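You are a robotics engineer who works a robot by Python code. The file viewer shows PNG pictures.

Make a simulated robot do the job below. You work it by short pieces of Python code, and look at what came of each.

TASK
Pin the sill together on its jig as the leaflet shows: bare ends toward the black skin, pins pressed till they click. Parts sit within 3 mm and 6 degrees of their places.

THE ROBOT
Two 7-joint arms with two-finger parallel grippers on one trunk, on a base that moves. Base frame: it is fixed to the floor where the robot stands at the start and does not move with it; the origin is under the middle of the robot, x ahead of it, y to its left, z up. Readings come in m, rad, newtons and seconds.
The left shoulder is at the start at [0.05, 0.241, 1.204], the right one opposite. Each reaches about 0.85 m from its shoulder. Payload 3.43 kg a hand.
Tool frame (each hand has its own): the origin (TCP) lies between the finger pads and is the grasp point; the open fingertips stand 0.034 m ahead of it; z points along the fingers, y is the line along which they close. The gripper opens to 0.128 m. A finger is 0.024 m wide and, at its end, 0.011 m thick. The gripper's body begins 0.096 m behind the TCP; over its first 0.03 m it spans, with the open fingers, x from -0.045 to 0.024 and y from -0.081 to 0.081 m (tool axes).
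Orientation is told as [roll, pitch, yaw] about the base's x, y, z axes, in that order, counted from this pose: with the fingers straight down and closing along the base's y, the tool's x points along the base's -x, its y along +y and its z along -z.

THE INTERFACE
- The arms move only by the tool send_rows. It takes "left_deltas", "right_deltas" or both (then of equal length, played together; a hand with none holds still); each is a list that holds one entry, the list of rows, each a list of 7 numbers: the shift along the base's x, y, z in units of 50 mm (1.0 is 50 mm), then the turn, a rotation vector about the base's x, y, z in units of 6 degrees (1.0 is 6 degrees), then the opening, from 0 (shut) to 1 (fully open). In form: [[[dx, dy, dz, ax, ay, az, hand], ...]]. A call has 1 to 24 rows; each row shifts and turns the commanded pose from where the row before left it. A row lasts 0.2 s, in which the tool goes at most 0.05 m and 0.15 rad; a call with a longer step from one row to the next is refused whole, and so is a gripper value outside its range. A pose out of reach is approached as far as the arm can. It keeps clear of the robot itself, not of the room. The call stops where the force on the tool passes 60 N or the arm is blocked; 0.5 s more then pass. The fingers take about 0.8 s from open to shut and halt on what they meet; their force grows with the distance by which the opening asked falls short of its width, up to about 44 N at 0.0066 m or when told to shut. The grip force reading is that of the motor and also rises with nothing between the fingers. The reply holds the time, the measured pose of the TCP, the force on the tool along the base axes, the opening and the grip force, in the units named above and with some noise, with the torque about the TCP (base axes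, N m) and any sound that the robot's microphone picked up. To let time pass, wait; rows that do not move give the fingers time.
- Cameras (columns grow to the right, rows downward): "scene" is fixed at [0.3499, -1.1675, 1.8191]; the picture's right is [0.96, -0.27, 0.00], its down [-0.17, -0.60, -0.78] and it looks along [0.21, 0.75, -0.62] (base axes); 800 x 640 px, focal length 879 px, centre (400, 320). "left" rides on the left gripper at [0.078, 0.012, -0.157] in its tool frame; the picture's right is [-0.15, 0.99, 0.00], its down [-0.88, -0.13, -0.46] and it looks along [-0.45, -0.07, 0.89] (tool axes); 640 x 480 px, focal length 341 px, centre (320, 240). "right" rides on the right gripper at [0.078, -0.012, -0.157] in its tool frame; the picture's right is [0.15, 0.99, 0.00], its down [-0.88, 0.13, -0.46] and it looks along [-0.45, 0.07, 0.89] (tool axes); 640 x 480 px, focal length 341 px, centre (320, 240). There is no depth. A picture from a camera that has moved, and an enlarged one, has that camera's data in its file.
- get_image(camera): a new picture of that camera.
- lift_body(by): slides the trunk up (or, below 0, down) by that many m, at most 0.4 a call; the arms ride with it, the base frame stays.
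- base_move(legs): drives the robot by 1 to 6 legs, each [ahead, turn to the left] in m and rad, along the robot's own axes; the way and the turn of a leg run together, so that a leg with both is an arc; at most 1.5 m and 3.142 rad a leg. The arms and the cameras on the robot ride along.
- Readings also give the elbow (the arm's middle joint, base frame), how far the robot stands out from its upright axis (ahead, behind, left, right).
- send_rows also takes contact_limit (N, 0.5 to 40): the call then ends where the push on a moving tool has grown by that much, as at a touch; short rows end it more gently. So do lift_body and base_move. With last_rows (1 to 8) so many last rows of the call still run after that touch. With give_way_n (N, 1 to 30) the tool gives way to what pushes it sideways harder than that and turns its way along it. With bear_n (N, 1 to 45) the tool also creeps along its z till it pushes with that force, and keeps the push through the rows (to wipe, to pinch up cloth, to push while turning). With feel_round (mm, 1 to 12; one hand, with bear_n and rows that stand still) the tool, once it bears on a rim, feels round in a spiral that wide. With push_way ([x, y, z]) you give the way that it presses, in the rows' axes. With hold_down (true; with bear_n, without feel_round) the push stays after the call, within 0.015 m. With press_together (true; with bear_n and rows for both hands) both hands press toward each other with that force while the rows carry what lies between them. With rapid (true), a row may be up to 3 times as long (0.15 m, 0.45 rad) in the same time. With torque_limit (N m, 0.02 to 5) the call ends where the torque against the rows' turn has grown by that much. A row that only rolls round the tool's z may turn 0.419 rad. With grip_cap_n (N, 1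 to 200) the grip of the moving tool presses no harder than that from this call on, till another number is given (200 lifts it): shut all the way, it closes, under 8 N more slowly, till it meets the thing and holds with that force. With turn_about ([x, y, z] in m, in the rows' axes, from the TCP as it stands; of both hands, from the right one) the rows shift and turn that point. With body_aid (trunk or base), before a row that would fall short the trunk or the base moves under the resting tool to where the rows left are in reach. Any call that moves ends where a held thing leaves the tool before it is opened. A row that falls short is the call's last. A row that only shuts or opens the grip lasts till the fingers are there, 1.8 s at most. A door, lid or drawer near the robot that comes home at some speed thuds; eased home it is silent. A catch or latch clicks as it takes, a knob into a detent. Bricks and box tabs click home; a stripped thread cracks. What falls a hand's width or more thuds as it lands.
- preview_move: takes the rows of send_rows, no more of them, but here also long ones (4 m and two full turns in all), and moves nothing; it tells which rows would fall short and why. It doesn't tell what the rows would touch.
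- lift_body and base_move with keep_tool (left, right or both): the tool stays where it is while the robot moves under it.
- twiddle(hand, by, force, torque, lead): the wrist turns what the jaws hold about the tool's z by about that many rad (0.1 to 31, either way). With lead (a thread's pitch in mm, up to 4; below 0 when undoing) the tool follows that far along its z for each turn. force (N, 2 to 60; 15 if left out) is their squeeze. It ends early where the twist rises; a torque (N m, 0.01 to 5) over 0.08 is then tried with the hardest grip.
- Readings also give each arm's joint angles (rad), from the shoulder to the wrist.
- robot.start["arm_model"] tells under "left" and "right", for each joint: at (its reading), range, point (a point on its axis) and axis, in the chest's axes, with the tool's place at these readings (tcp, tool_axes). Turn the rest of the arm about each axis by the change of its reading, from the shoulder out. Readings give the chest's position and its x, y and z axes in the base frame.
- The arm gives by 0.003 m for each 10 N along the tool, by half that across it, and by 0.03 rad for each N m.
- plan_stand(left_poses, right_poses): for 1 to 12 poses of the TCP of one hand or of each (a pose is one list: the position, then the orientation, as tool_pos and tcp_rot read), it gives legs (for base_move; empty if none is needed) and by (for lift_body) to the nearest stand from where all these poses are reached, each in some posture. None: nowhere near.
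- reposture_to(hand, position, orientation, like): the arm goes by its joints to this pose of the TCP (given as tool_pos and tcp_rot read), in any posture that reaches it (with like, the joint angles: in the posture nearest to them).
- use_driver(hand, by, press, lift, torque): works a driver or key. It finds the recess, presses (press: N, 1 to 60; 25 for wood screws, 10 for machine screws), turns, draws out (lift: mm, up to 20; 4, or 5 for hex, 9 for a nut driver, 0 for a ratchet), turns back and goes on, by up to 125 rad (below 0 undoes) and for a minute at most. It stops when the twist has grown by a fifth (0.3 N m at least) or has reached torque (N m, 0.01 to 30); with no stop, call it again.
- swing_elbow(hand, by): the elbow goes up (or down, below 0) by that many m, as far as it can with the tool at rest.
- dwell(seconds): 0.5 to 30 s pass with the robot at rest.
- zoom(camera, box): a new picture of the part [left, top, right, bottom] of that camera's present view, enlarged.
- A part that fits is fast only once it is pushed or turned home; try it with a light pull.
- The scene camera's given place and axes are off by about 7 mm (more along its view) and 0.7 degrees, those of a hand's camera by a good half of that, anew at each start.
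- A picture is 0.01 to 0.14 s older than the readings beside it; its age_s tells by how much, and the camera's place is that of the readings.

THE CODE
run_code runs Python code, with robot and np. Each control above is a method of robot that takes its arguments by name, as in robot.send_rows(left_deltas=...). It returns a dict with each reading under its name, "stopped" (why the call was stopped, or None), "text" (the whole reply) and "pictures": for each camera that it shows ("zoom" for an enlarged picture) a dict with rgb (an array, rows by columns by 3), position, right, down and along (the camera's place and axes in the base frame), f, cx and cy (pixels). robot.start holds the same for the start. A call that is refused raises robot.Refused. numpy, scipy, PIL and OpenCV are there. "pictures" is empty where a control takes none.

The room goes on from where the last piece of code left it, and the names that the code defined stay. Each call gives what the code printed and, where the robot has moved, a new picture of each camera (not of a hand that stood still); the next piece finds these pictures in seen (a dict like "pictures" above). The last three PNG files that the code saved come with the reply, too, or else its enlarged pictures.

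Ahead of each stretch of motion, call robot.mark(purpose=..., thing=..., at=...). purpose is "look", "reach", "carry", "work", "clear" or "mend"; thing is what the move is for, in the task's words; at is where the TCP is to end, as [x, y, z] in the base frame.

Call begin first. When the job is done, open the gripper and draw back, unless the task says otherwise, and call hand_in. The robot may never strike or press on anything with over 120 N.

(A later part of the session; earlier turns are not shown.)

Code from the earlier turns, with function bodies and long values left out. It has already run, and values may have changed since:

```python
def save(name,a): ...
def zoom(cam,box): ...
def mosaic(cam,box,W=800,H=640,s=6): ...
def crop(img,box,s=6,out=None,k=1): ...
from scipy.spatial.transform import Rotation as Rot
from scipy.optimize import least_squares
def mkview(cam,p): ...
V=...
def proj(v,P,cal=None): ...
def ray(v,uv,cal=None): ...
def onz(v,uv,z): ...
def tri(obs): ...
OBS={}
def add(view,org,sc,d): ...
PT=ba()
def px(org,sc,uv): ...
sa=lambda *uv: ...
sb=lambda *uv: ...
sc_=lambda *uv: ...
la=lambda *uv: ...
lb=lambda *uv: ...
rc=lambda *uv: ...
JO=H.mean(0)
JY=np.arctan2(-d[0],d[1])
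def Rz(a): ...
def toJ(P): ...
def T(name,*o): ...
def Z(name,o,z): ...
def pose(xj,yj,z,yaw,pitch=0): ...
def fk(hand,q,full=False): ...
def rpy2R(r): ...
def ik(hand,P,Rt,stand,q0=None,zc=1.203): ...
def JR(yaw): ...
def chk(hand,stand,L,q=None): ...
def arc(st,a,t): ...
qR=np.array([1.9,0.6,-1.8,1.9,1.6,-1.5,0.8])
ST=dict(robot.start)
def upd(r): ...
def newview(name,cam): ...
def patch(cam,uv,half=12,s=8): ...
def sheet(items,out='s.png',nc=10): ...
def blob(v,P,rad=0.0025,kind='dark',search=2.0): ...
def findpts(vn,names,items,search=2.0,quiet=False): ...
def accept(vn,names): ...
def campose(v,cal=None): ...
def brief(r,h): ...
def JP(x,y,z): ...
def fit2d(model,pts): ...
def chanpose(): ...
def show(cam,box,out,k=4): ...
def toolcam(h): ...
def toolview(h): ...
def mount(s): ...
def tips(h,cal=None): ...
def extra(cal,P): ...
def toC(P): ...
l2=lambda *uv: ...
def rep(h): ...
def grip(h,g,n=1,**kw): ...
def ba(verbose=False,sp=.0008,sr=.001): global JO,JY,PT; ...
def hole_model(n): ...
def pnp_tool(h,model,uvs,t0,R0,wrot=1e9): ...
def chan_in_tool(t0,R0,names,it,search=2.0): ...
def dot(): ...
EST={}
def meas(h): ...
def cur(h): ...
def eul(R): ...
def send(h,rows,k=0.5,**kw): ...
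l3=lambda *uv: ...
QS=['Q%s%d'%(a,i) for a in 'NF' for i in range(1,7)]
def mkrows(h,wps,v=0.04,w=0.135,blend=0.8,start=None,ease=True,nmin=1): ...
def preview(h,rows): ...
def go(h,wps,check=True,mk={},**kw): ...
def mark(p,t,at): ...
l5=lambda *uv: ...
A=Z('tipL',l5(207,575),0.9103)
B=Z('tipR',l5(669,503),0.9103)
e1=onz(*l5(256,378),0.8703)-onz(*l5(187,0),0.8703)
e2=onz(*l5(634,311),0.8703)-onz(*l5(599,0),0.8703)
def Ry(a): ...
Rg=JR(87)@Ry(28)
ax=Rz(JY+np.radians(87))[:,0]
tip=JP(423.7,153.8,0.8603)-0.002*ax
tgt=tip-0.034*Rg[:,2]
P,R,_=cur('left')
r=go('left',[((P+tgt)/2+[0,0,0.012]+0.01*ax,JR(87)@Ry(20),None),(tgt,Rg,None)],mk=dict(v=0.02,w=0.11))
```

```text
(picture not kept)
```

```python
r=send('left',[[0,0,0,0,0,0,0.0]],grip_cap_n=25)
P,R,_=cur('left'); tv=toolview('left')
hb=blob(tv,R.T@(JP(423.7,153.8,0.8523)-P),0.0038); print(hb['uv'],hb['pred'],hb['area'])
def hit(v,uv,P0,n):
    p,d=ray(v,uv); return p+d*((P0-p)@n)/(d@n)
up=R.T@[0,0,1]; hB=hit(tv,hb['uv'],R.T@(JP(423.7,153.8,0.8523)-P),up); print(hB*1000,up)
ref=show('left',[255,130,375,280],'a.png',5); 
```

```text
t 27.9 stop: None | left J [424.7 168.   -9.9] rot [-0.35 28.17 86.91] meas-cmd [0.1 0.3 0.2] F [0.1, -0.4, -0.3] T [0.02, 0.01, 0.01] op 0.0278 gf 21.7
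   >> left_mean force: [-0.05, 0.25, 0.04]
   >> right_mean force: [0.03, 0.11, 0.01]
[318.911  212.5031] [319.4511 212.2768] 0.8850100898585365
[-5.5445  0.0737 40.393 ] [ 0.4718 -0.0049 -0.8817]
at 28 s; pictures: scene, left, a.png
```

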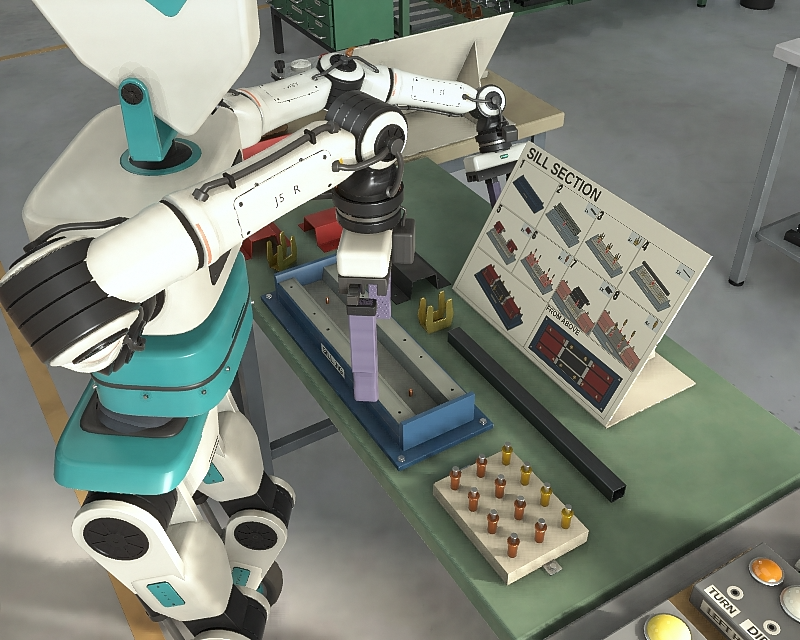

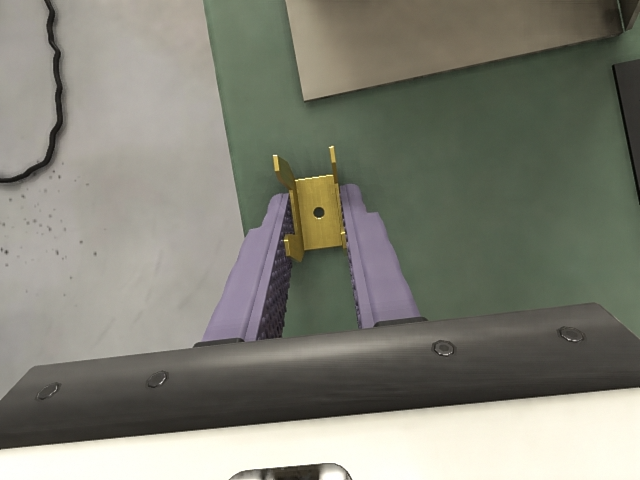

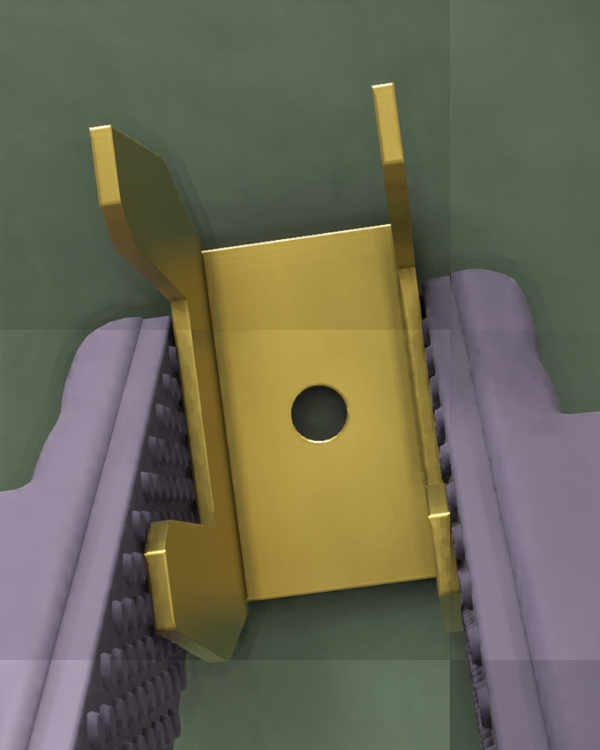

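```python
def align_up(Rt,up):
    u=Rt@up; ax=np.cross(u,[0,0,1]); return Rot.from_rotvec(ax).as_matrix()@Rt
Rp=JR(0)@Ry(28.15)
hov=JP(0,0,0.900)-Rp@hB
mark('carry','yellow bracket onto the middle stud',hov-[0,0,0.02])
r=go('left',[(JP(420,215,0.955),None,None),(JP(240,205,0.99),JR(70)@Ry(28.15),None),(hov+[0,0,0.045],Rp,None),(hov,None,None,0.02)]); print(r['left_joint angles'])
show('left',[255,130,375,280],'a.png',5);
```

```text
20 rows; every row is in reach
t 32.3 stop: None | left J [14.4 -0.2 37.9] rot [ 0.12 28.08 -0.03] meas-cmd [ 0.4 -0.2  0.1] F [0.0, -0.8, -2.1] T [0.02, -0.01, -0.04] op 0.0278 gf 21.4
[1.639, 0.855, -1.834, 2.002, -1.117, 1.293, -1.496]
at 32 s; pictures: scene, left, a.png
```

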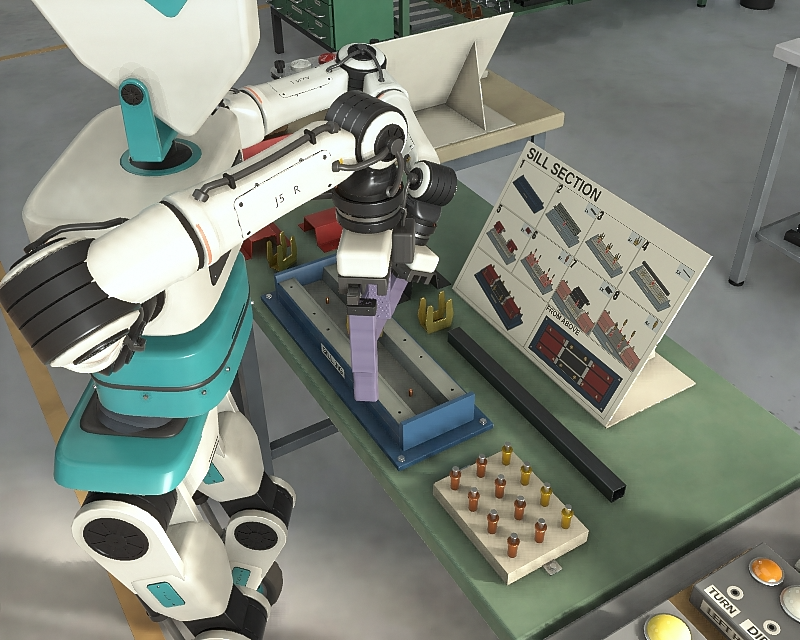

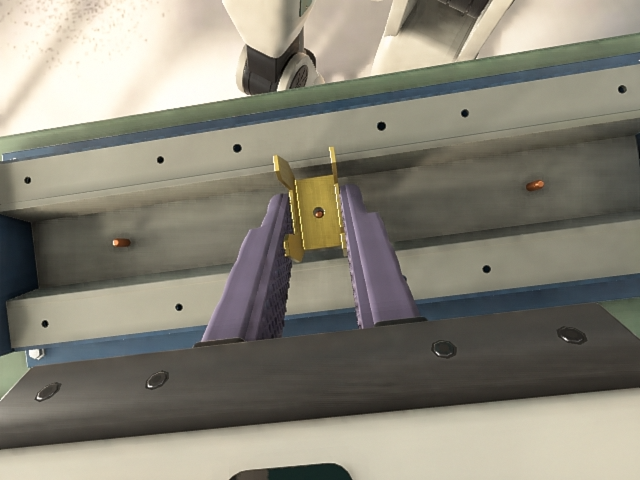

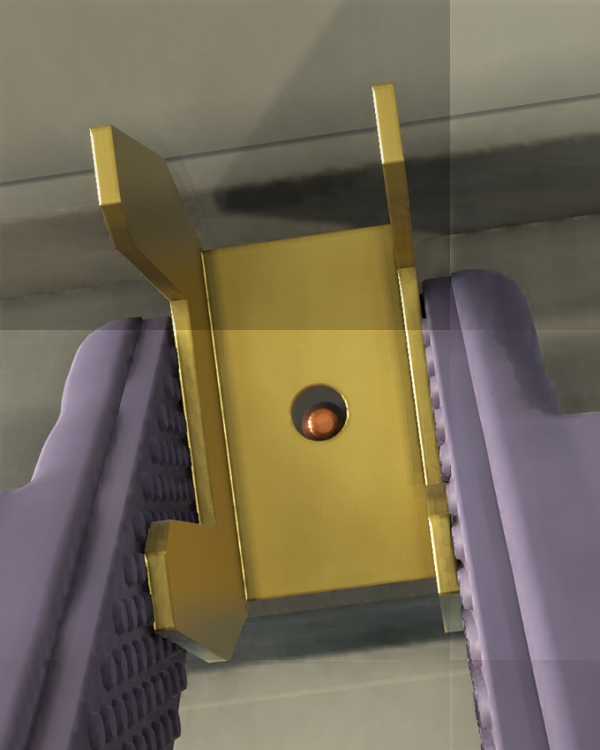

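```python
newview('L6','left'); it=[]
nm=['QN1','QN2','QN3','QN4','QN5','QN6','QF2','QF5','QF6']; findpts('L6',nm,it); accept('L6',nm); sheet(it)
ba(True)
for n in QS:
    if n in OBS: print(n,np.round(toJ(PT[n]),2))
def viewtool(vn):
    v=V[vn]; h=v['cam']; d=v.get('d',np.zeros(6)); p,R=campose(v); tp,tR=campose(toolview(h)); Rt=R@tR.T; return p-Rt@tp,Rt
P,R=viewtool('L6'); print('hole at',toJ(P+R@hB),eul(R),'est',toJ(cur('left')[0]+cur('left')[1]@hB))
print('stud',toJ(onz(V['L6'],px((255,130),5,(322,423)),JO[2]-0.0114)))
```

```text
L6 QN1 [-1.37  1.41] 1.82 0.92
L6 QN2 [-0.85  1.39] 1.41 0.93
L6 QN3 [-0.63  1.35] 1.67 1.25
L6 QN4 [-0.4   1.34] 1.45 1.23
L6 QN5 [-0.34  1.36] 1.78 0.9
L6 QN6 [-0.32  1.39] 1.96 0.88
L6 QF2 [-0.71  1.11] 1.34 0.94
L6 QF5 [-0.29  1.26] 1.79 0.91
L6 QF6 [-0.32  1.33] 1.8 0.89
cost 41.8 205
scene [-2.7  6.  -6.8  2.5 -2.6  7.7] [1.4 1.2 1.8 0.7 0.9 0.8]
left [ 1.   0.4  2.7 -9.   2.6  0.1] [0.4 0.4 0.8 1.2 1.  1.1]
right [-2.3  2.5  5.4  4.4  8.3  0.1] [0.5 0.4 1.  1.5 1.2 1.1]
levels [0.9    0.8633 0.859  0.8516 0.8766 0.9128 0.9015] sd N1 [0.0004 0.0005 0.0009]
L0 [-0.2 -0.4 -0.7 -0.8 -0.2 -0.5]
R0 [-0.2 -0.3 -0.  -0.2 -0.1  0.8]
L1 [ 0.9 -0.1  0.4  0.1 -0.2  0.3]
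R1 [-0.3  0.6 -0.1  0.6  0.4 -0.4]
L2 [-0.4 -0.1 -0.4 -0.1  0.1  0.7]
L3 [ 0.9  0.   0.4 -0.  -0.1 -0.4]
L4 [0.1 0.2 0.3 0.2 0.  0.2]
L6 [-0.5  0.2  0.2  0.2  0.2 -0.3]
jig [ 0.5889 -0.078   0.9   ] 15.383305100620422 0.3701982121313847 0.09409607522895279
QN1 [-47.11 185.18   1.52]
QN2 [-47.07  95.15   1.52]
QN3 [-47.06  45.13   1.51]
QN4 [-47.07 -44.94   1.52]
QN5 [-47.04 -95.02   1.52]
QN6 [ -47.03 -185.13    1.52]
QF2 [47.03 95.22  1.52]
QF3 [47.16 45.11  1.52]
QF4 [ 47.1  -44.97   1.51]
QF5 [ 47.1  -95.04   1.51]
QF6 [  47.12 -185.2     1.52]
hole at [-0.2912  0.4496  0.0862] [ 0.1  28.06 -0.03] est [0.0612 0.1209 0.0366]
stud [  0.0789  -0.0263 -11.4   ]
at 32 s; pictures: s.png
```

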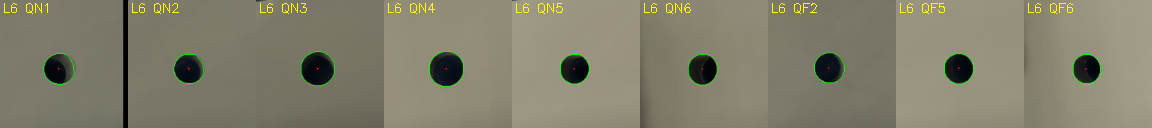

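```python
EST['left']=(P,R)
tgt=JP(0.05,0,0.8765)-Rp@hB
rows=mkrows('left',[(JP(0.05,0,0.895)-Rp@hB,Rp,None),(tgt,Rp,None)],v=0.005,ease=False)
r=send('left',rows,contact_limit=4)
P,R,_=cur('left'); print('hole at',toJ(P+R@hB))
show('left',[255,130,375,280],'a.png',4);
print('YB')
tp=[T('tip',sb(1038,349),lb(1021,927)),T('tip',sb(1082,398),lb(957,947)),T('tip',sb(1152,310),lb(1066,1005)),T('tip',sb(1198,356),lb(1005,1024))]
Z('hole',rc(1125,600),.852);Z('hole',(V['L1'],(410,41.5)),.852)
print('YA')
tp=[T('tip',sa(354,546),la(521,410),rc(1970,285)),T('tip',sa(415,572),la(447,480),rc(1900,315)),T('tip',sa(432,491),la(607,508),rc(1987,360)),T('tip',sa(495,515),la(537,576),rc(1920,387))];Z('hole',la(474,463),.852)
```

```text
t 34.1 stop: stopped in row 5 (left hand): the force on the tool changed by as much as was asked; the commanded pose now lies on the row's line, as far along as the tool got | left J [14.4 -1.1 17.7] rot [ 0.13 28.11 -0.07] meas-cmd [ 0.2 -1.   2.9] F [0.0, -0.8, 0.5] T [0.02, 0.03, 0.0] op 0.0278 gf 21.1
   >> stopped in row 5 (left hand): the force on the tool changed by as much as was asked; the commanded pose now lies on the row's line, as far along as the tool got
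hole at [  0.2706  -0.8914 -20.5646]
YB
tip [ 0.705  -0.0183  0.9086] [127.8  26.8   8.6] [0.3 0.4]
tip [ 0.7103 -0.0439  0.9086] [126.1   0.7   8.6] [0.3 0.3]
tip [ 0.7424 -0.0097  0.9089] [166.1  25.2   8.9] [0.1 0.1]
tip [ 0.748  -0.0347  0.909 ] [164.9  -0.5   9. ] [0.2 0.2]
hole [ 0.7262 -0.0263  0.852 ] [146.1  13.5 -48. ]
hole [ 0.7259 -0.0274  0.852 ] [145.5  12.5 -48. ]
YA
tip [0.4788 0.2356 0.9079] [-23.  331.7   7.9] [0.4 0.2 0.7]
tip [0.4947 0.2145 0.9087] [-13.2 307.    8.7] [0.4 0.1 0.6]
tip [0.5087 0.2599 0.9086] [ 12.3 347.2   8.6] [0.4 0.5 0.6]
tip [0.5252 0.2402 0.9084] [ 23.  323.8   8.4] [0.4 0.6 0.7]
hole [0.501  0.2367 0.852 ] [ -1.3 326.8 -48. ]
at 34 s; pictures: scene, left, a.png
```

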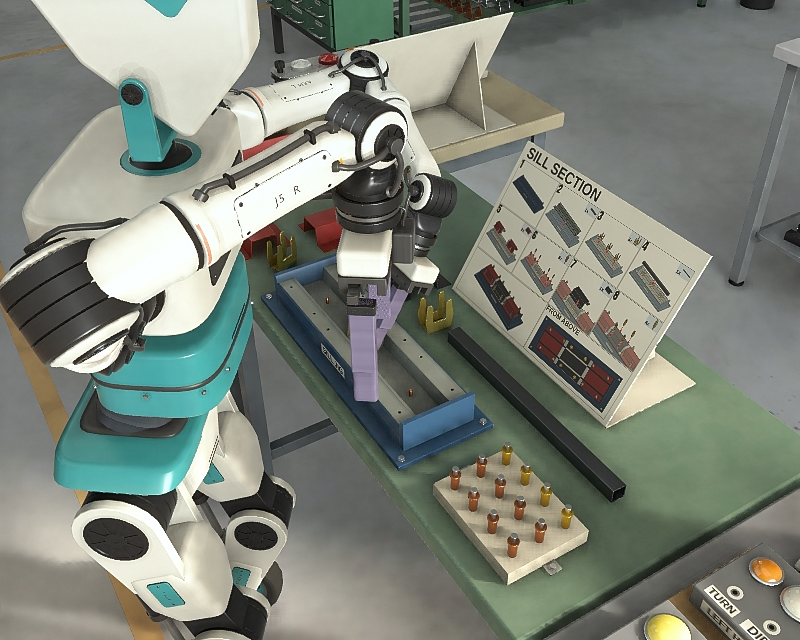

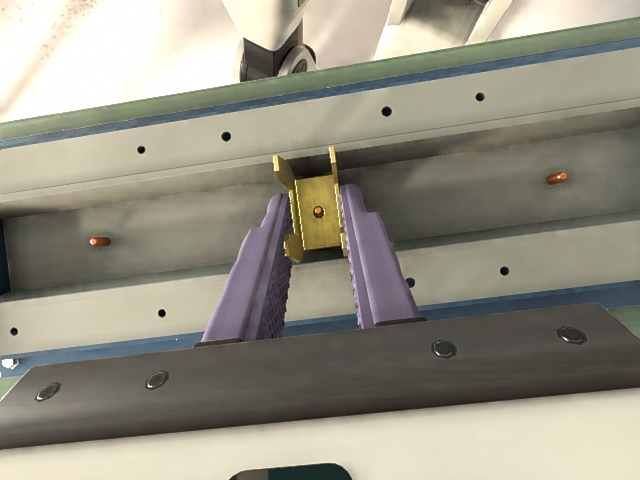

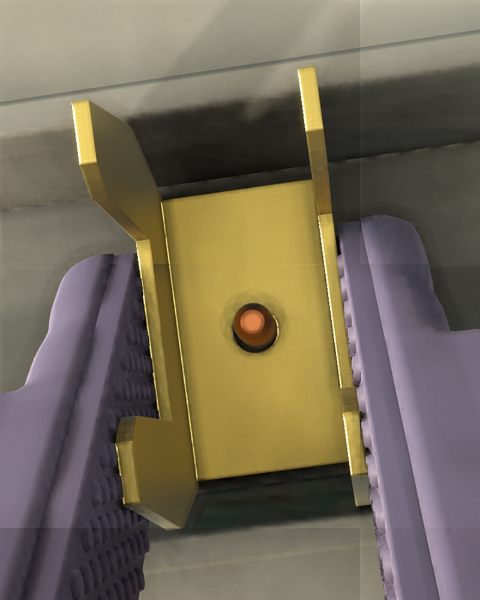

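```python
for n in QS: PT[n]=JO+Rz(JY)@(hole_model(n)*1.0005+[0.00003,0,0.0015])
def locate(h,names,it=None,set_=True,search=1.5,ptd=None):
    ptd=ptd or PT; tv=toolview(h); P,R,_=cur(h); M=[];U=[];N=[]
    for n in names:
        head=n[0]=='P'
        b=blob(tv,R.T@(ptd[n]-P),0.0042 if head else 0.0026,'head' if head else 'dark',1.0 if head else search)
        if b and (head or b['con']>0.5) and 0.7<b['area']<1.6 and np.linalg.norm(b['uv']-b['pred'])<5:
            M.append(ptd[n]);U.append(b['uv']);N.append(n)
            if it is not None: it.append((n,b['img']))
    if len(M)<2: print('locate: too few',N); return None
    M=np.array(M);U=np.array(U); Pm,Rm=meas(h)
    def f(x):
        Rr=Rot.from_rotvec(x[3:]).as_matrix()@Rm
        return np.r_[((proj(tv,(M-P-x[:3])@Rr)-U)/0.2).ravel(),x[:3]/0.001,x[3:]/0.001]
    s=least_squares(f,np.zeros(6),x_scale=0.001,loss='cauchy',f_scale=2)
    Pn,Rn=P+s.x[:3],Rot.from_rotvec(s.x[3:]).as_matrix()@Rm
    e=np.linalg.norm(s.fun[:-6].reshape(-1,2),axis=1)*0.2
    print('locate',h,'J',np.round(toJ(Pn),2),eul(Rn),'shift',np.round(s.x[:3]@Rz(JY)*1000,2),dict(zip(N,np.round(e,1).tolist())))
    if set_: EST[h]=(Pn,Rn)
    return Pn,Rn
P,R=locate('left',['QN2','QN3','QN4','QN5','QF2','QF5','QF6']); print('hole at',toJ(P+R@hB))
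def wview(h):
    P,R,_=cur(h); v=toolview(h); v['p']=P+R@v['p']; v['R']=R@v['R']; return v
for uv in [(92,241.5),(564,177)]: print('stud',toJ(onz(wview('left'),uv,0.8886)))
mark('clear','yellow bracket on the middle stud',P+[0,0,0.08])
r=send('left',[[0,0,0,0,0,0,0.046/0.128]])
tgt=JP(146,13.1,0.8885)
mark('reach','yellow bracket (by the tube)',tgt)
r=go('left',[(P+[0,0,0.085],None,None,0.03),(JP(146,13.1,0.99),JR(-2),0.05),(tgt,None,None,0.022)]); dot()
```

```text
locate left J [14.55 -0.37 16.84] [ 0.12 28.12 -0.06] shift [ 0.14  0.7  -0.84] {'QN2': 0.0, 'QN3': 0.0, 'QN4': 0.0, 'QN5': 0.0, 'QF2': 0.1, 'QF5': 0.0, 'QF6': 0.0}
hole at [  0.4051  -0.196  -21.3996]
stud [  -0.2116 -140.8492  -11.399 ]
stud [  0.4823 140.2288 -11.399 ]
t 34.6 stop: None | left J [14.5 -0.7 17.2] rot [ 0.12 28.16 -0.08] meas-cmd [-0.1 -0.7  0.8] F [0.8, 0.0, 0.0] T [-0.01, 0.02, -0.01] op 0.0457 gf 0.1
   >> left_mean force: [0.04, -0.01, -0.13]
   >> right_mean force: [0.02, 0.22, 0.31]
13 rows; every row is in reach
t 37.5 stop: None | left J [146.4  12.6 -11.6] rot [ 0.    0.09 -2.14] meas-cmd [ 0.7 -1.1 -0.3] F [0.0, -0.9, -0.1] T [0.0, 0.01, -0.03] op 0.0489 gf 0.0
at 38 s; pictures: scene, left, s.png
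```

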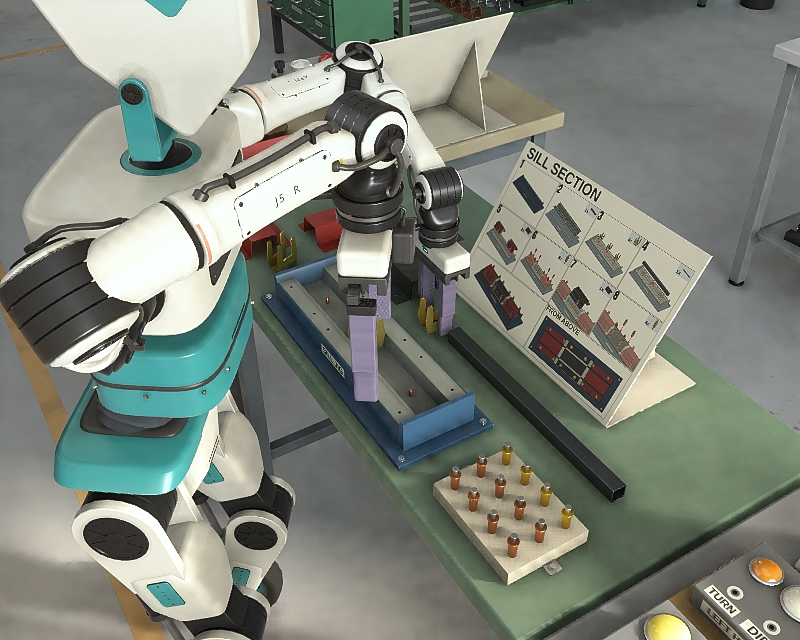

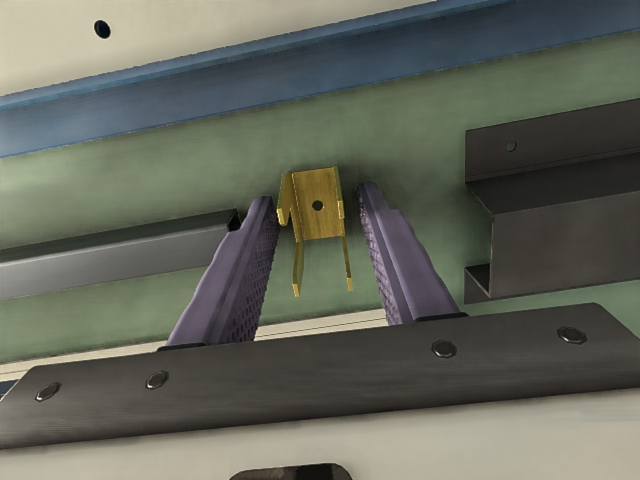

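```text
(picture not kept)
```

```python
r=send('left',[[0,0,0,0,0,0,0.0]])
def bracket_in_hand(h):
    P,R,_=cur(h); tv=toolview(h); up=R.T@[0,0,1]; P0=np.array([0,0,(0.852-P[2])/up[2]])
    hb=blob(tv,P0,0.0035); hB=hit(tv,hb['uv'],P0,up); print('hole in tool',hB*1000,'area',round(hb['area'],2),hb['uv']); return hB,up
hB,up=bracket_in_hand('left')
P,R,_=cur('left'); Rp=align_up(JR(0),up)
hov=JP(0.05,-140,0.899)-Rp@hB
mark('carry','yellow bracket onto the right stud',hov-[0,0,0.02])
r=go('left',[(P+[0,0,0.075],None,None,0.03),(hov+[0,0,0.04],Rp,None),(hov,None,None,0.02)])
it=[];P,R=locate('left',['QN4','QN5','QN6','QF5','QF6','QN3','QF4'],it); print('hole at',toJ(P+R@hB))
hb=blob(toolview('left'),hB,0.0035); print(hb['uv'])
show('left',[255,130,375,310],'a.png',4);
```

```text
t 39.4 stop: None | left J [146.6  12.8 -11.6] rot [-0.16 -0.14 -1.81] meas-cmd [0.4 0.4 0.1] F [0.7, -0.7, -0.7] T [0.0, -0.01, -0.02] op 0.0273 gf 25.9
   >> left_mean force: [-0.12, -0.07, 0.15]
   >> right_mean force: [0.11, -0.01, -0.12]
hole in tool [-0.4592 -0.1222 36.3921] area 0.94 [317.3849 207.4832]
12 rows; every row is in reach
t 42.2 stop: None | left J [  -0.9 -140.3   35.4] rot [-0.01 -0.03 -0.22] meas-cmd [-0.8 -0.9  0.1] F [0.0, -1.3, -0.7] T [-0.01, -0.01, 0.0] op 0.0273 gf 25.8
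locate left J [  -1.09 -139.4    35.15] [-0.01 -0.01 -0.21] shift [-0.21  0.86 -0.27] {'QN4': 0.1, 'QN5': 0.1, 'QN6': 0.0, 'QF4': 0.1}
hole at [  -0.6207 -139.5275   -1.2396]
[317.3476 207.4551]
at 42 s; pictures: scene, left, a.png
```

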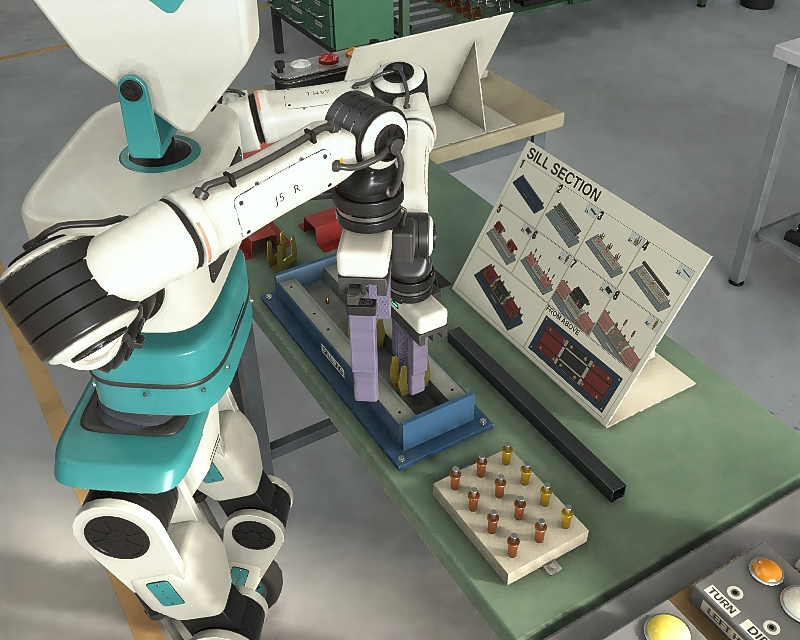

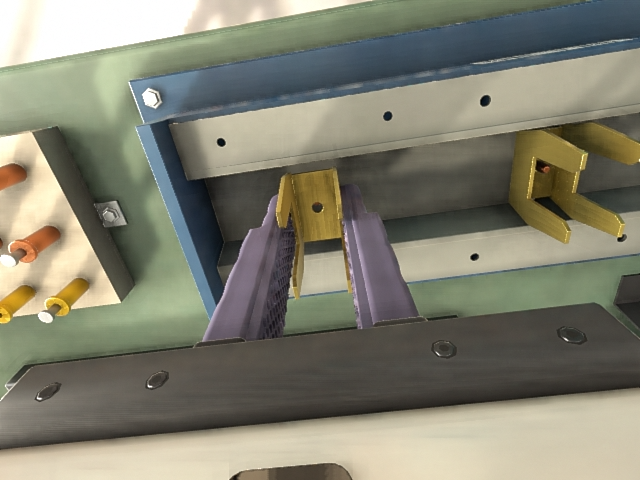

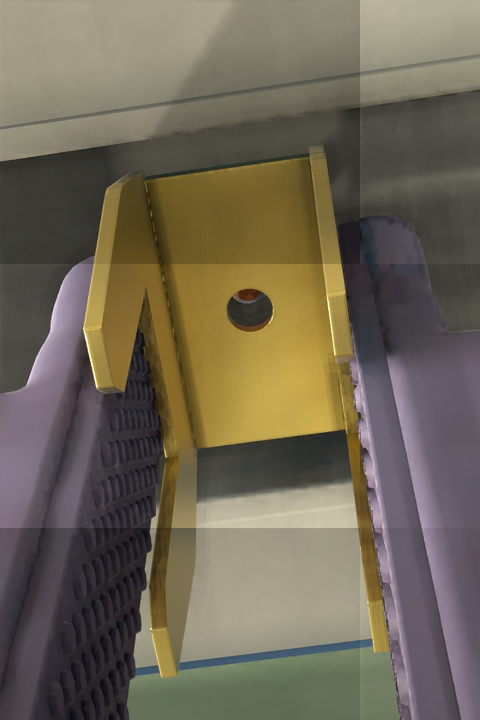

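```python
rows=mkrows('left',[(JP(0.05,-140.05,0.895)-Rp@hB,Rp,None),(JP(0.05,-140.05,0.8765)-Rp@hB,Rp,None)],v=0.005,ease=False)
r=send('left',rows,contact_limit=4)
P,R=locate('left',['QN4','QN5','QN6','QF5','QF6','QN3','QF4']); print('hole at',toJ(P+R@hB))
show('left',[255,130,375,310],'a.png',3);
s1=tuple(ST['robot x, y, heading']); s2=arc(s1,-0.05,0.42); print(s2,toJ([s2[0],s2[1],0]))
chk('left',s2,[('YA',0,325,.89,24),('put',0,140,.92,0),('A',-15,445,.89,90),('put',0,-139,.94,90),('B',155,380,.9,180),('put',0,139,.95,90),('K',178,170,.9,90),('put',0,0,.95,90)],np.array(ST['left_joint angles']))
chk('right',s2,[('tube',150,-200,.9,90),('put',0,45,.95,90),('pin',44,-460,.92,0),('pin',-44,-327,.92,0),('h',-47,185,.95,0),('h',47,185,.95,0),('h',-47,-185,.95,0)],qR)
```

```text
t 43.5 stop: None | left J [  -0.  -139.9   13.9] rot [-0.17  0.13  0.12] meas-cmd [ 0.8 -0.1  2.1] F [0.0, 0.9, 3.3] T [0.08, 0.09, -0.04] op 0.0273 gf 26.1
locate left J [   0.24 -140.33   14.56] [-0.18  0.16  0.11] shift [ 0.28 -0.42  0.62] {'QN4': 0.1, 'QN5': 0.1, 'QN6': 0.1, 'QF4': 0.2}
hole at [   0.5999 -140.5618  -21.8285]
(np.float64(0.20990928302050324), np.float64(-0.08828105765237855), 0.062) [-368.1213   90.6563 -899.999 ]
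YA [ 1.69  1.34 -2.01  2.32 -1.77  1.32 -1.51] 0.0 [0.14 0.54 0.  ]
put [ 1.67  0.65 -1.84  2.15 -1.62  1.35 -1.44] 0.0 [0.31 0.41 0.02]
A [ 1.58  1.76 -1.88  2.26 -1.76  1.35 -0.84] 0.0 [ 0.01  0.55 -0.01]
put [ 1.56 -0.25 -1.65  1.17 -1.55  1.49  0.06] 0.0 [ 0.35  0.14 -0.  ]
B [ 1.52  1.18 -1.72  1.69 -1.61  1.38  0.73] 0.0 [ 0.19  0.52 -0.01]
put [ 1.61  0.67 -1.67  2.16 -1.59  1.49  0.12] 0.0 [0.3  0.42 0.01]
K [ 1.52  0.62 -1.7   1.49 -1.6   1.4  -0.49] 0.0 [ 0.31  0.4  -0.02]
put [ 1.6   0.21 -1.65  1.78 -1.56  1.49  0.2 ] 0.0 [0.36 0.29 0.01]
tube [ 1.56  0.46 -1.79  1.21  1.65 -1.36 -1.04] 0.0 [ 0.34 -0.36 -0.01]
put [ 1.68  0.14 -1.74  1.76  1.65 -1.41 -0.18] 0.0 [ 0.36 -0.27  0.03]
pin [ 1.64  1.04 -1.83  1.27  1.66 -1.39  0.01] 0.0 [ 0.22 -0.5   0.01]
pin [ 1.67  1.23 -1.84  1.97  1.53 -1.39  0.53] 0.0 [ 0.17 -0.53  0.01]
h [ 1.64 -0.28 -1.68  1.52  1.65 -1.44  1.59] 0.0 [ 0.34 -0.14  0.02]
h [ 1.61 -0.35 -1.68  1.12  1.66 -1.47  1.26] 0.0 [ 0.33 -0.12  0.01]
h [ 1.68  0.93 -1.76  2.16  1.57 -1.45  1.02] 0.0 [ 0.25 -0.48  0.02]
at 44 s; pictures: scene, left, a.png
```

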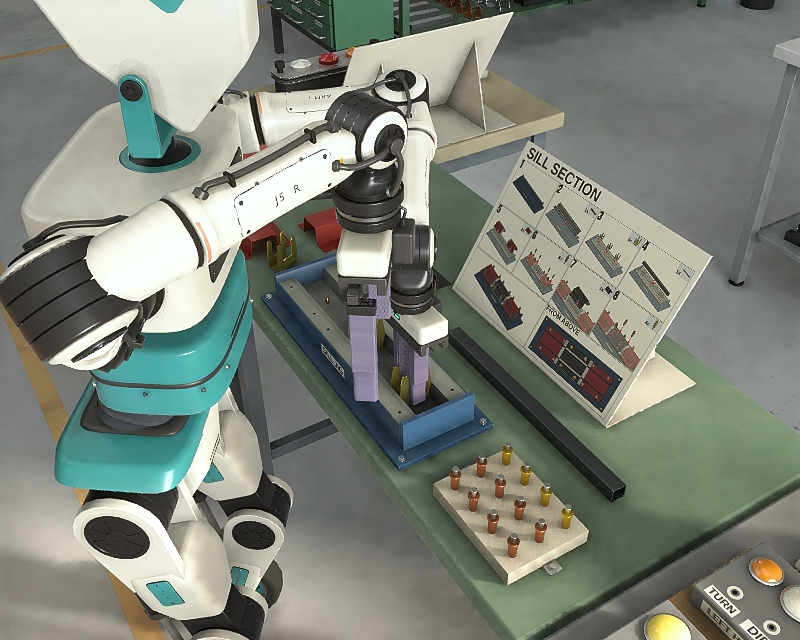

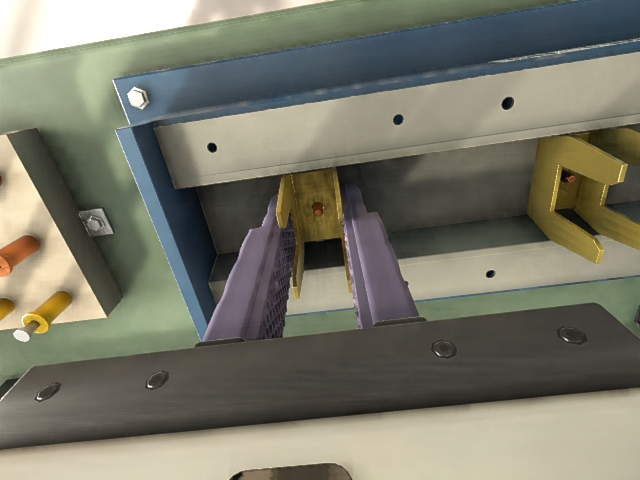

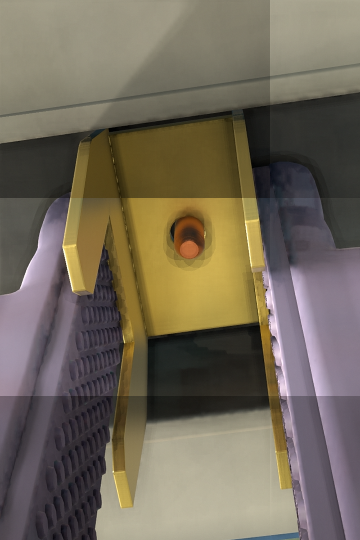

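```python
mark('clear','yellow bracket on the right stud',P+[0,0,0.1])
r=send('left',[[0,0,0,0,0,0,0.046/0.128]])
r=go('left',[(P+[0,0,0.1],None,None,0.035)],check=False)
mark('reach','yellow bracket (near left)',JP(-1.3,326.8,0.8885))
r=upd(robot.base_move(legs=[[-0.05,0.47]])); EST.clear(); print(r['stopped'],r['robot x, y, heading'],toJ(cur('left')[0]),eul(cur('left')[1]),toJ(cur('right')[0])); dot()
```

```text
t 44.7 stop: None | left J [   0.3 -140.2   14.8] rot [-0.16  0.12  0.13] meas-cmd [0.1 0.2 0.4] F [0.6, -0.9, -0.1] T [-0.01, 0.01, -0.01] op 0.0461 gf 0.1
   >> left_mean force: [-0.03, 0.17, 0.02]
   >> right_mean force: [0.37, 0.02, -0.01]
t 46.1 stop: None | left J [  -0.1 -140.1  114.3] rot [-0.25  0.12  0.06] meas-cmd [-0.7  0.4 -0.5] F [-0.3, 0.7, 0.8] T [0.0, 0.0, 0.0] op 0.0461 gf 0.0
None [0.2089, -0.0878, 0.111] [ 15.0163  48.0622 113.2844] [-0.13  0.14 27.07] [ -44.9036 -207.8175  316.5977]
at 48 s; pictures: scene, right, left, s.png
```

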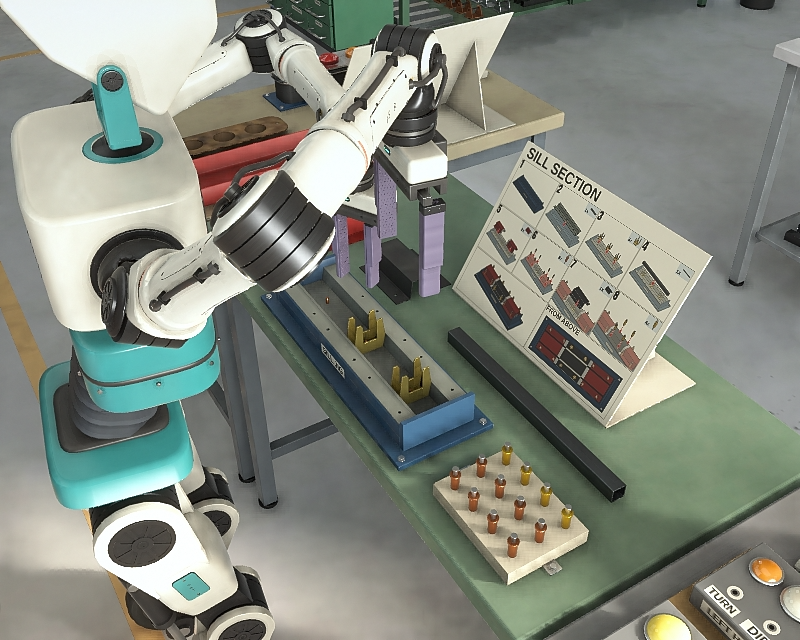

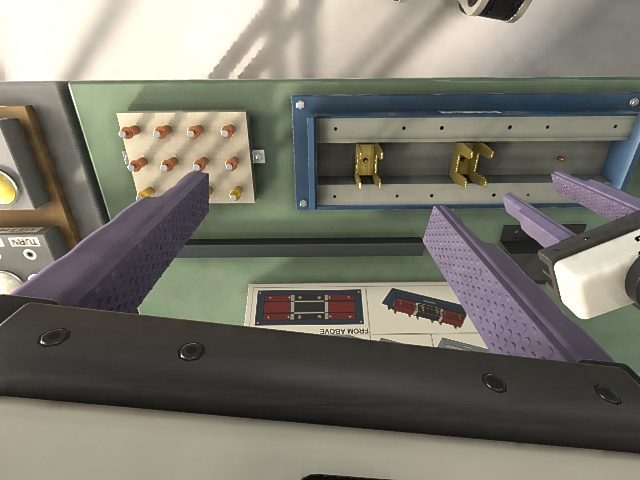

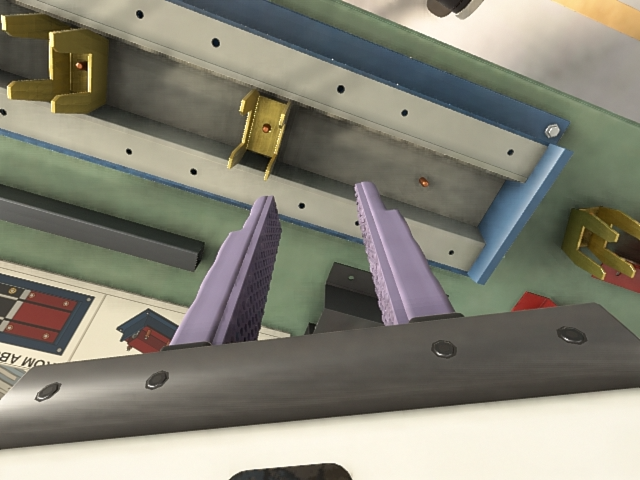

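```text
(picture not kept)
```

```python
newview('R2','right');newview('L7','left'); it=[]
nr=['QN1','QN2','QN3','QN4','QN5','QN6','QF3','QF4','QF5','QF6','P11','P12','P13','P14','P21','P22','P23','P24','P31']; findpts('R2',nr,it,quiet=True)
nl=['QN1','QN2','QN3','QN4','QN5','QF1','QF3','QF4','QF5']; findpts('L7',nl,it,quiet=True); sheet(it,nc=14)
accept('R2',nr);accept('L7',nl); ba()
locate('left',nl)
print(toJ(onz(V['L7'],(595,248),0.852)))
tgt=JP(-1.0,327.0,0.8885)
mark('reach','yellow bracket (near left)',tgt)
r=go('left',[(JP(-1,327,0.99),JR(24.3),0.046),(tgt,None,None,0.022)]); print(r['left_joint angles'])
```

```text
cost 79.7 259
scene [-2.1  5.8 -7.1  2.4 -3.   7.4] [1.4 1.2 1.8 0.7 0.9 0.8]
left [ 1.   0.5  2.7 -8.8  2.5 -0.2] [0.3 0.3 0.8 1.1 0.8 1. ]
right [-2.2  2.4  5.5  4.2  7.8 -0.4] [0.4 0.4 0.9 1.3 1.1 1. ]
levels [0.9    0.8633 0.8591 0.8516 0.8766 0.9128 0.9015] sd N1 [0.0004 0.0004 0.0009]
  bad P11 R2 [ 0.7 -0.4]
jig [ 0.589  -0.0781  0.9   ] 15.413595636718457 0.37026511070520846 0.0941138047196502
locate left J [ 15.02  49.02 112.77] [-0.13  0.13 27.01] shift [ 0.04  0.89 -0.49] {'QN1': 0.1, 'QN2': 0.0, 'QN3': 0.0, 'QN4': 0.1, 'QN5': 0.0, 'QF1': 0.0, 'QF3': 0.0, 'QF4': 0.0, 'QF5': 0.0}
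[ 13.3135 356.2579 -48.0259]
14 rows; every row is in reach
t 51.3 stop: None | left J [ -1.4 327.  -11.6] rot [-0.07 -0.03 24.56] meas-cmd [-0.7 -0.1 -0.2] F [-0.6, 0.7, 0.3] T [-0.01, 0.0, 0.0] op 0.0461 gf 0.1
[1.604, 1.248, -1.939, 2.267, -1.782, 1.307, -1.511]
at 51 s; pictures: scene, left, s.png
```

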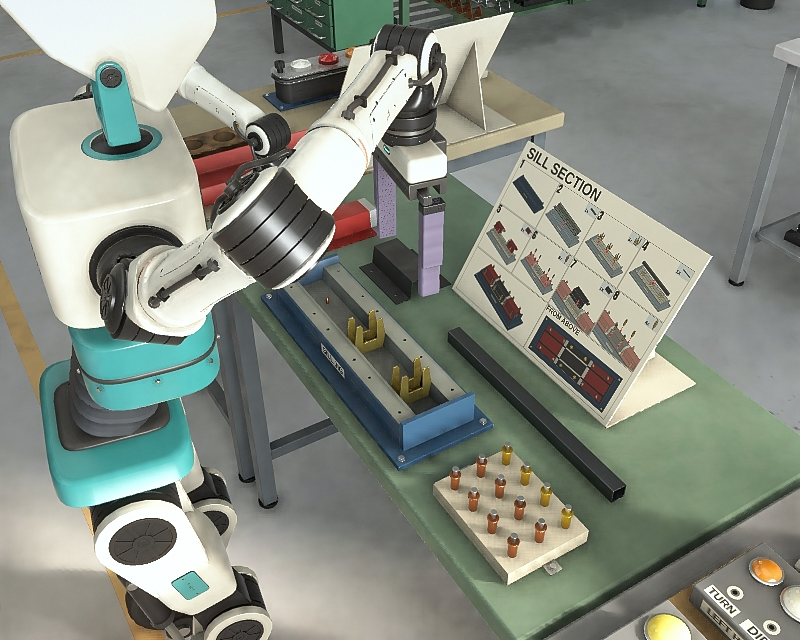

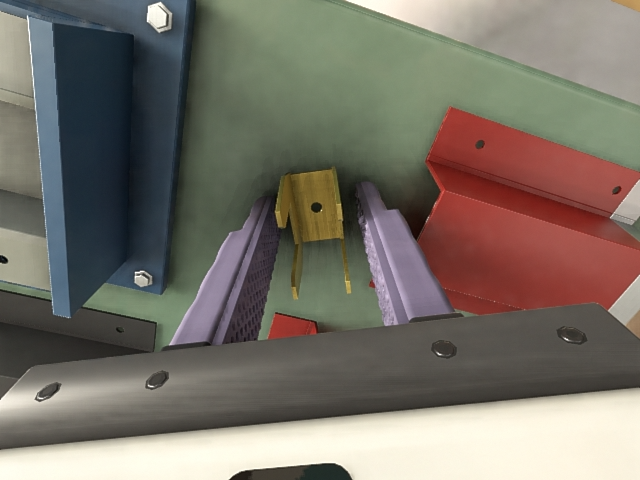

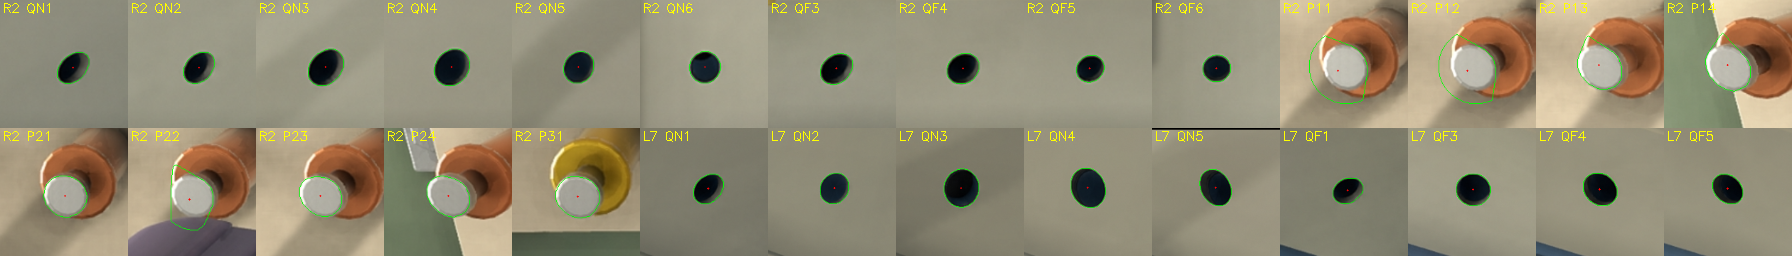

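```python
for n in ['P11','P12','P13','P22']: OBS[n].pop('R2')
newview('L8','left'); it=[]; findpts('L8',['RA1','RA2','QF1'],it); accept('L8',['RA1','RA2','QF1'])
r=send('left',[[0,0,0,0,0,0,0.0]])
hB,up=bracket_in_hand('left')
P,R,_=cur('left'); Rp=align_up(JR(0),up)
hov=JP(0.05,140,0.899)-Rp@hB
mark('carry','yellow bracket onto the left stud',hov-[0,0,0.02])
r=go('left',[(P+[0,0,0.095],None,None,0.03),(hov+[0,0,0.048],Rp,None),(hov,None,None,0.02)])
P,R=locate('left',['QN1','QN2','QN3','QF1','QF2','QF3','QN4']); print('hole at',toJ(P+R@hB))
hb=blob(toolview('left'),hB,0.0035); print(hb['uv'])
show('left',[255,130,375,310],'a.png',3);
```

```text
L8 RA1 [-1.55 -0.36] 0.82 0.95
L8 RA2 [-1.   -0.33] 0.96 0.9
Traceback (most recent call last):
  File "code42", line 3, in <module>
    newview('L8','left'); it=[]; findpts('L8',['RA1','RA2','QF1'],it); accept('L8',['RA1','RA2','QF1'])
                                                                       ~~~~~~^^^^^^^^^^^^^^^^^^^^^^^^^^
  File "code13", line 35, in accept
    for n in names: OBS.setdefault(n,{})[vn]=CAND[(vn,n)]['uv']
                                             ~~~~^^^^^^^^
KeyError: ('L8', 'QF1')
at 51 s; pictures: 485_zoom.png, 486_zoom.png, 487_zoom.png
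```

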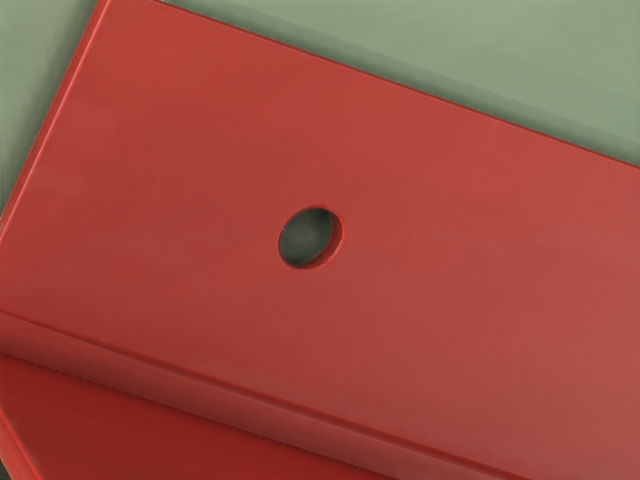

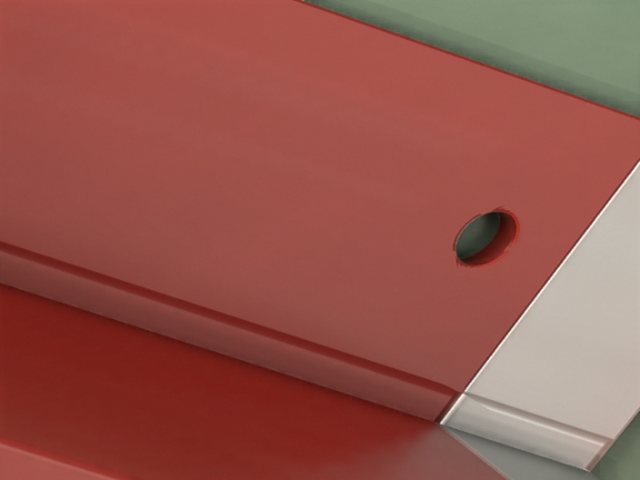

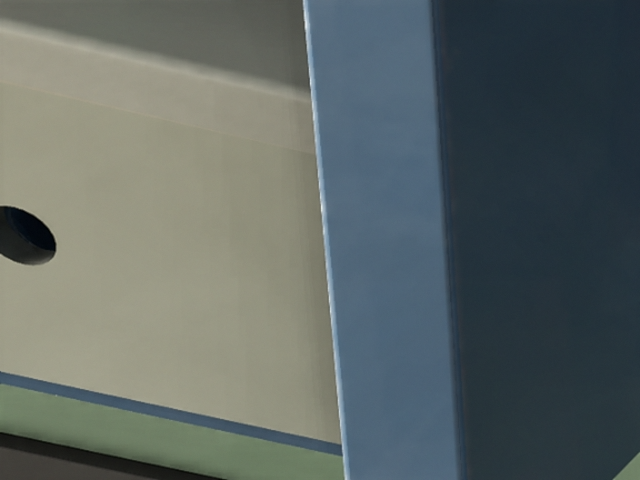

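```python
for n in ['RA1','RA2']: OBS[n].pop('L8',None)
if not OBS.get('QF1',True): OBS.pop('QF1')
r=send('left',[[0,0,0,0,0,0,0.0]])
hB,up=bracket_in_hand('left')
P,R,_=cur('left'); Rp=align_up(JR(0),up)
hov=JP(0.05,140,0.899)-Rp@hB
mark('carry','yellow bracket onto the left stud',hov-[0,0,0.02])
r=go('left',[(P+[0,0,0.095],None,None,0.03),(hov+[0,0,0.048],Rp,None),(hov,None,None,0.02)])
P,R=locate('left',['QN1','QN2','QN3','QF1','QF2','QF3','QN4']); print('hole at',toJ(P+R@hB))
hb=blob(toolview('left'),hB,0.0035); print(hb['uv'])
show('left',[255,130,375,310],'a.png',3);
```

```text
t 52.9 stop: None | left J [ -1.4 327.2 -11.8] rot [-0.02  0.1  24.02] meas-cmd [ 0.   0.4 -0.4] F [-0.2, -0.1, 0.6] T [0.0, 0.0, 0.01] op 0.0269 gf 25.4
   >> left_mean force: [-0.16, 0.17, -0.09]
   >> right_mean force: [0.28, 0.04, -0.01]
hole in tool [-0.2962 -0.069  36.2297] area 0.95 [317.3969 207.2305]
12 rows; every row is in reach
t 56.0 stop: None | left J [ -0.4 139.3  36.2] rot [-0.15 -0.13  0.21] meas-cmd [-0.5 -1.6  1.9] F [-0.1, 0.0, -0.5] T [-0.03, 0.03, -0.02] op 0.0269 gf 25.8
locate left J [ -0.97 140.28  36.63] [-0.15 -0.13  0.22] shift [-0.53  0.99  0.47] {'QN1': 0.0, 'QN2': 0.0, 'QN3': 0.0, 'QF3': 0.1}
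hole at [ -0.5914 140.1213   0.4006]
[317.3216 207.1898]
at 56 s; pictures: scene, left, a.png
```

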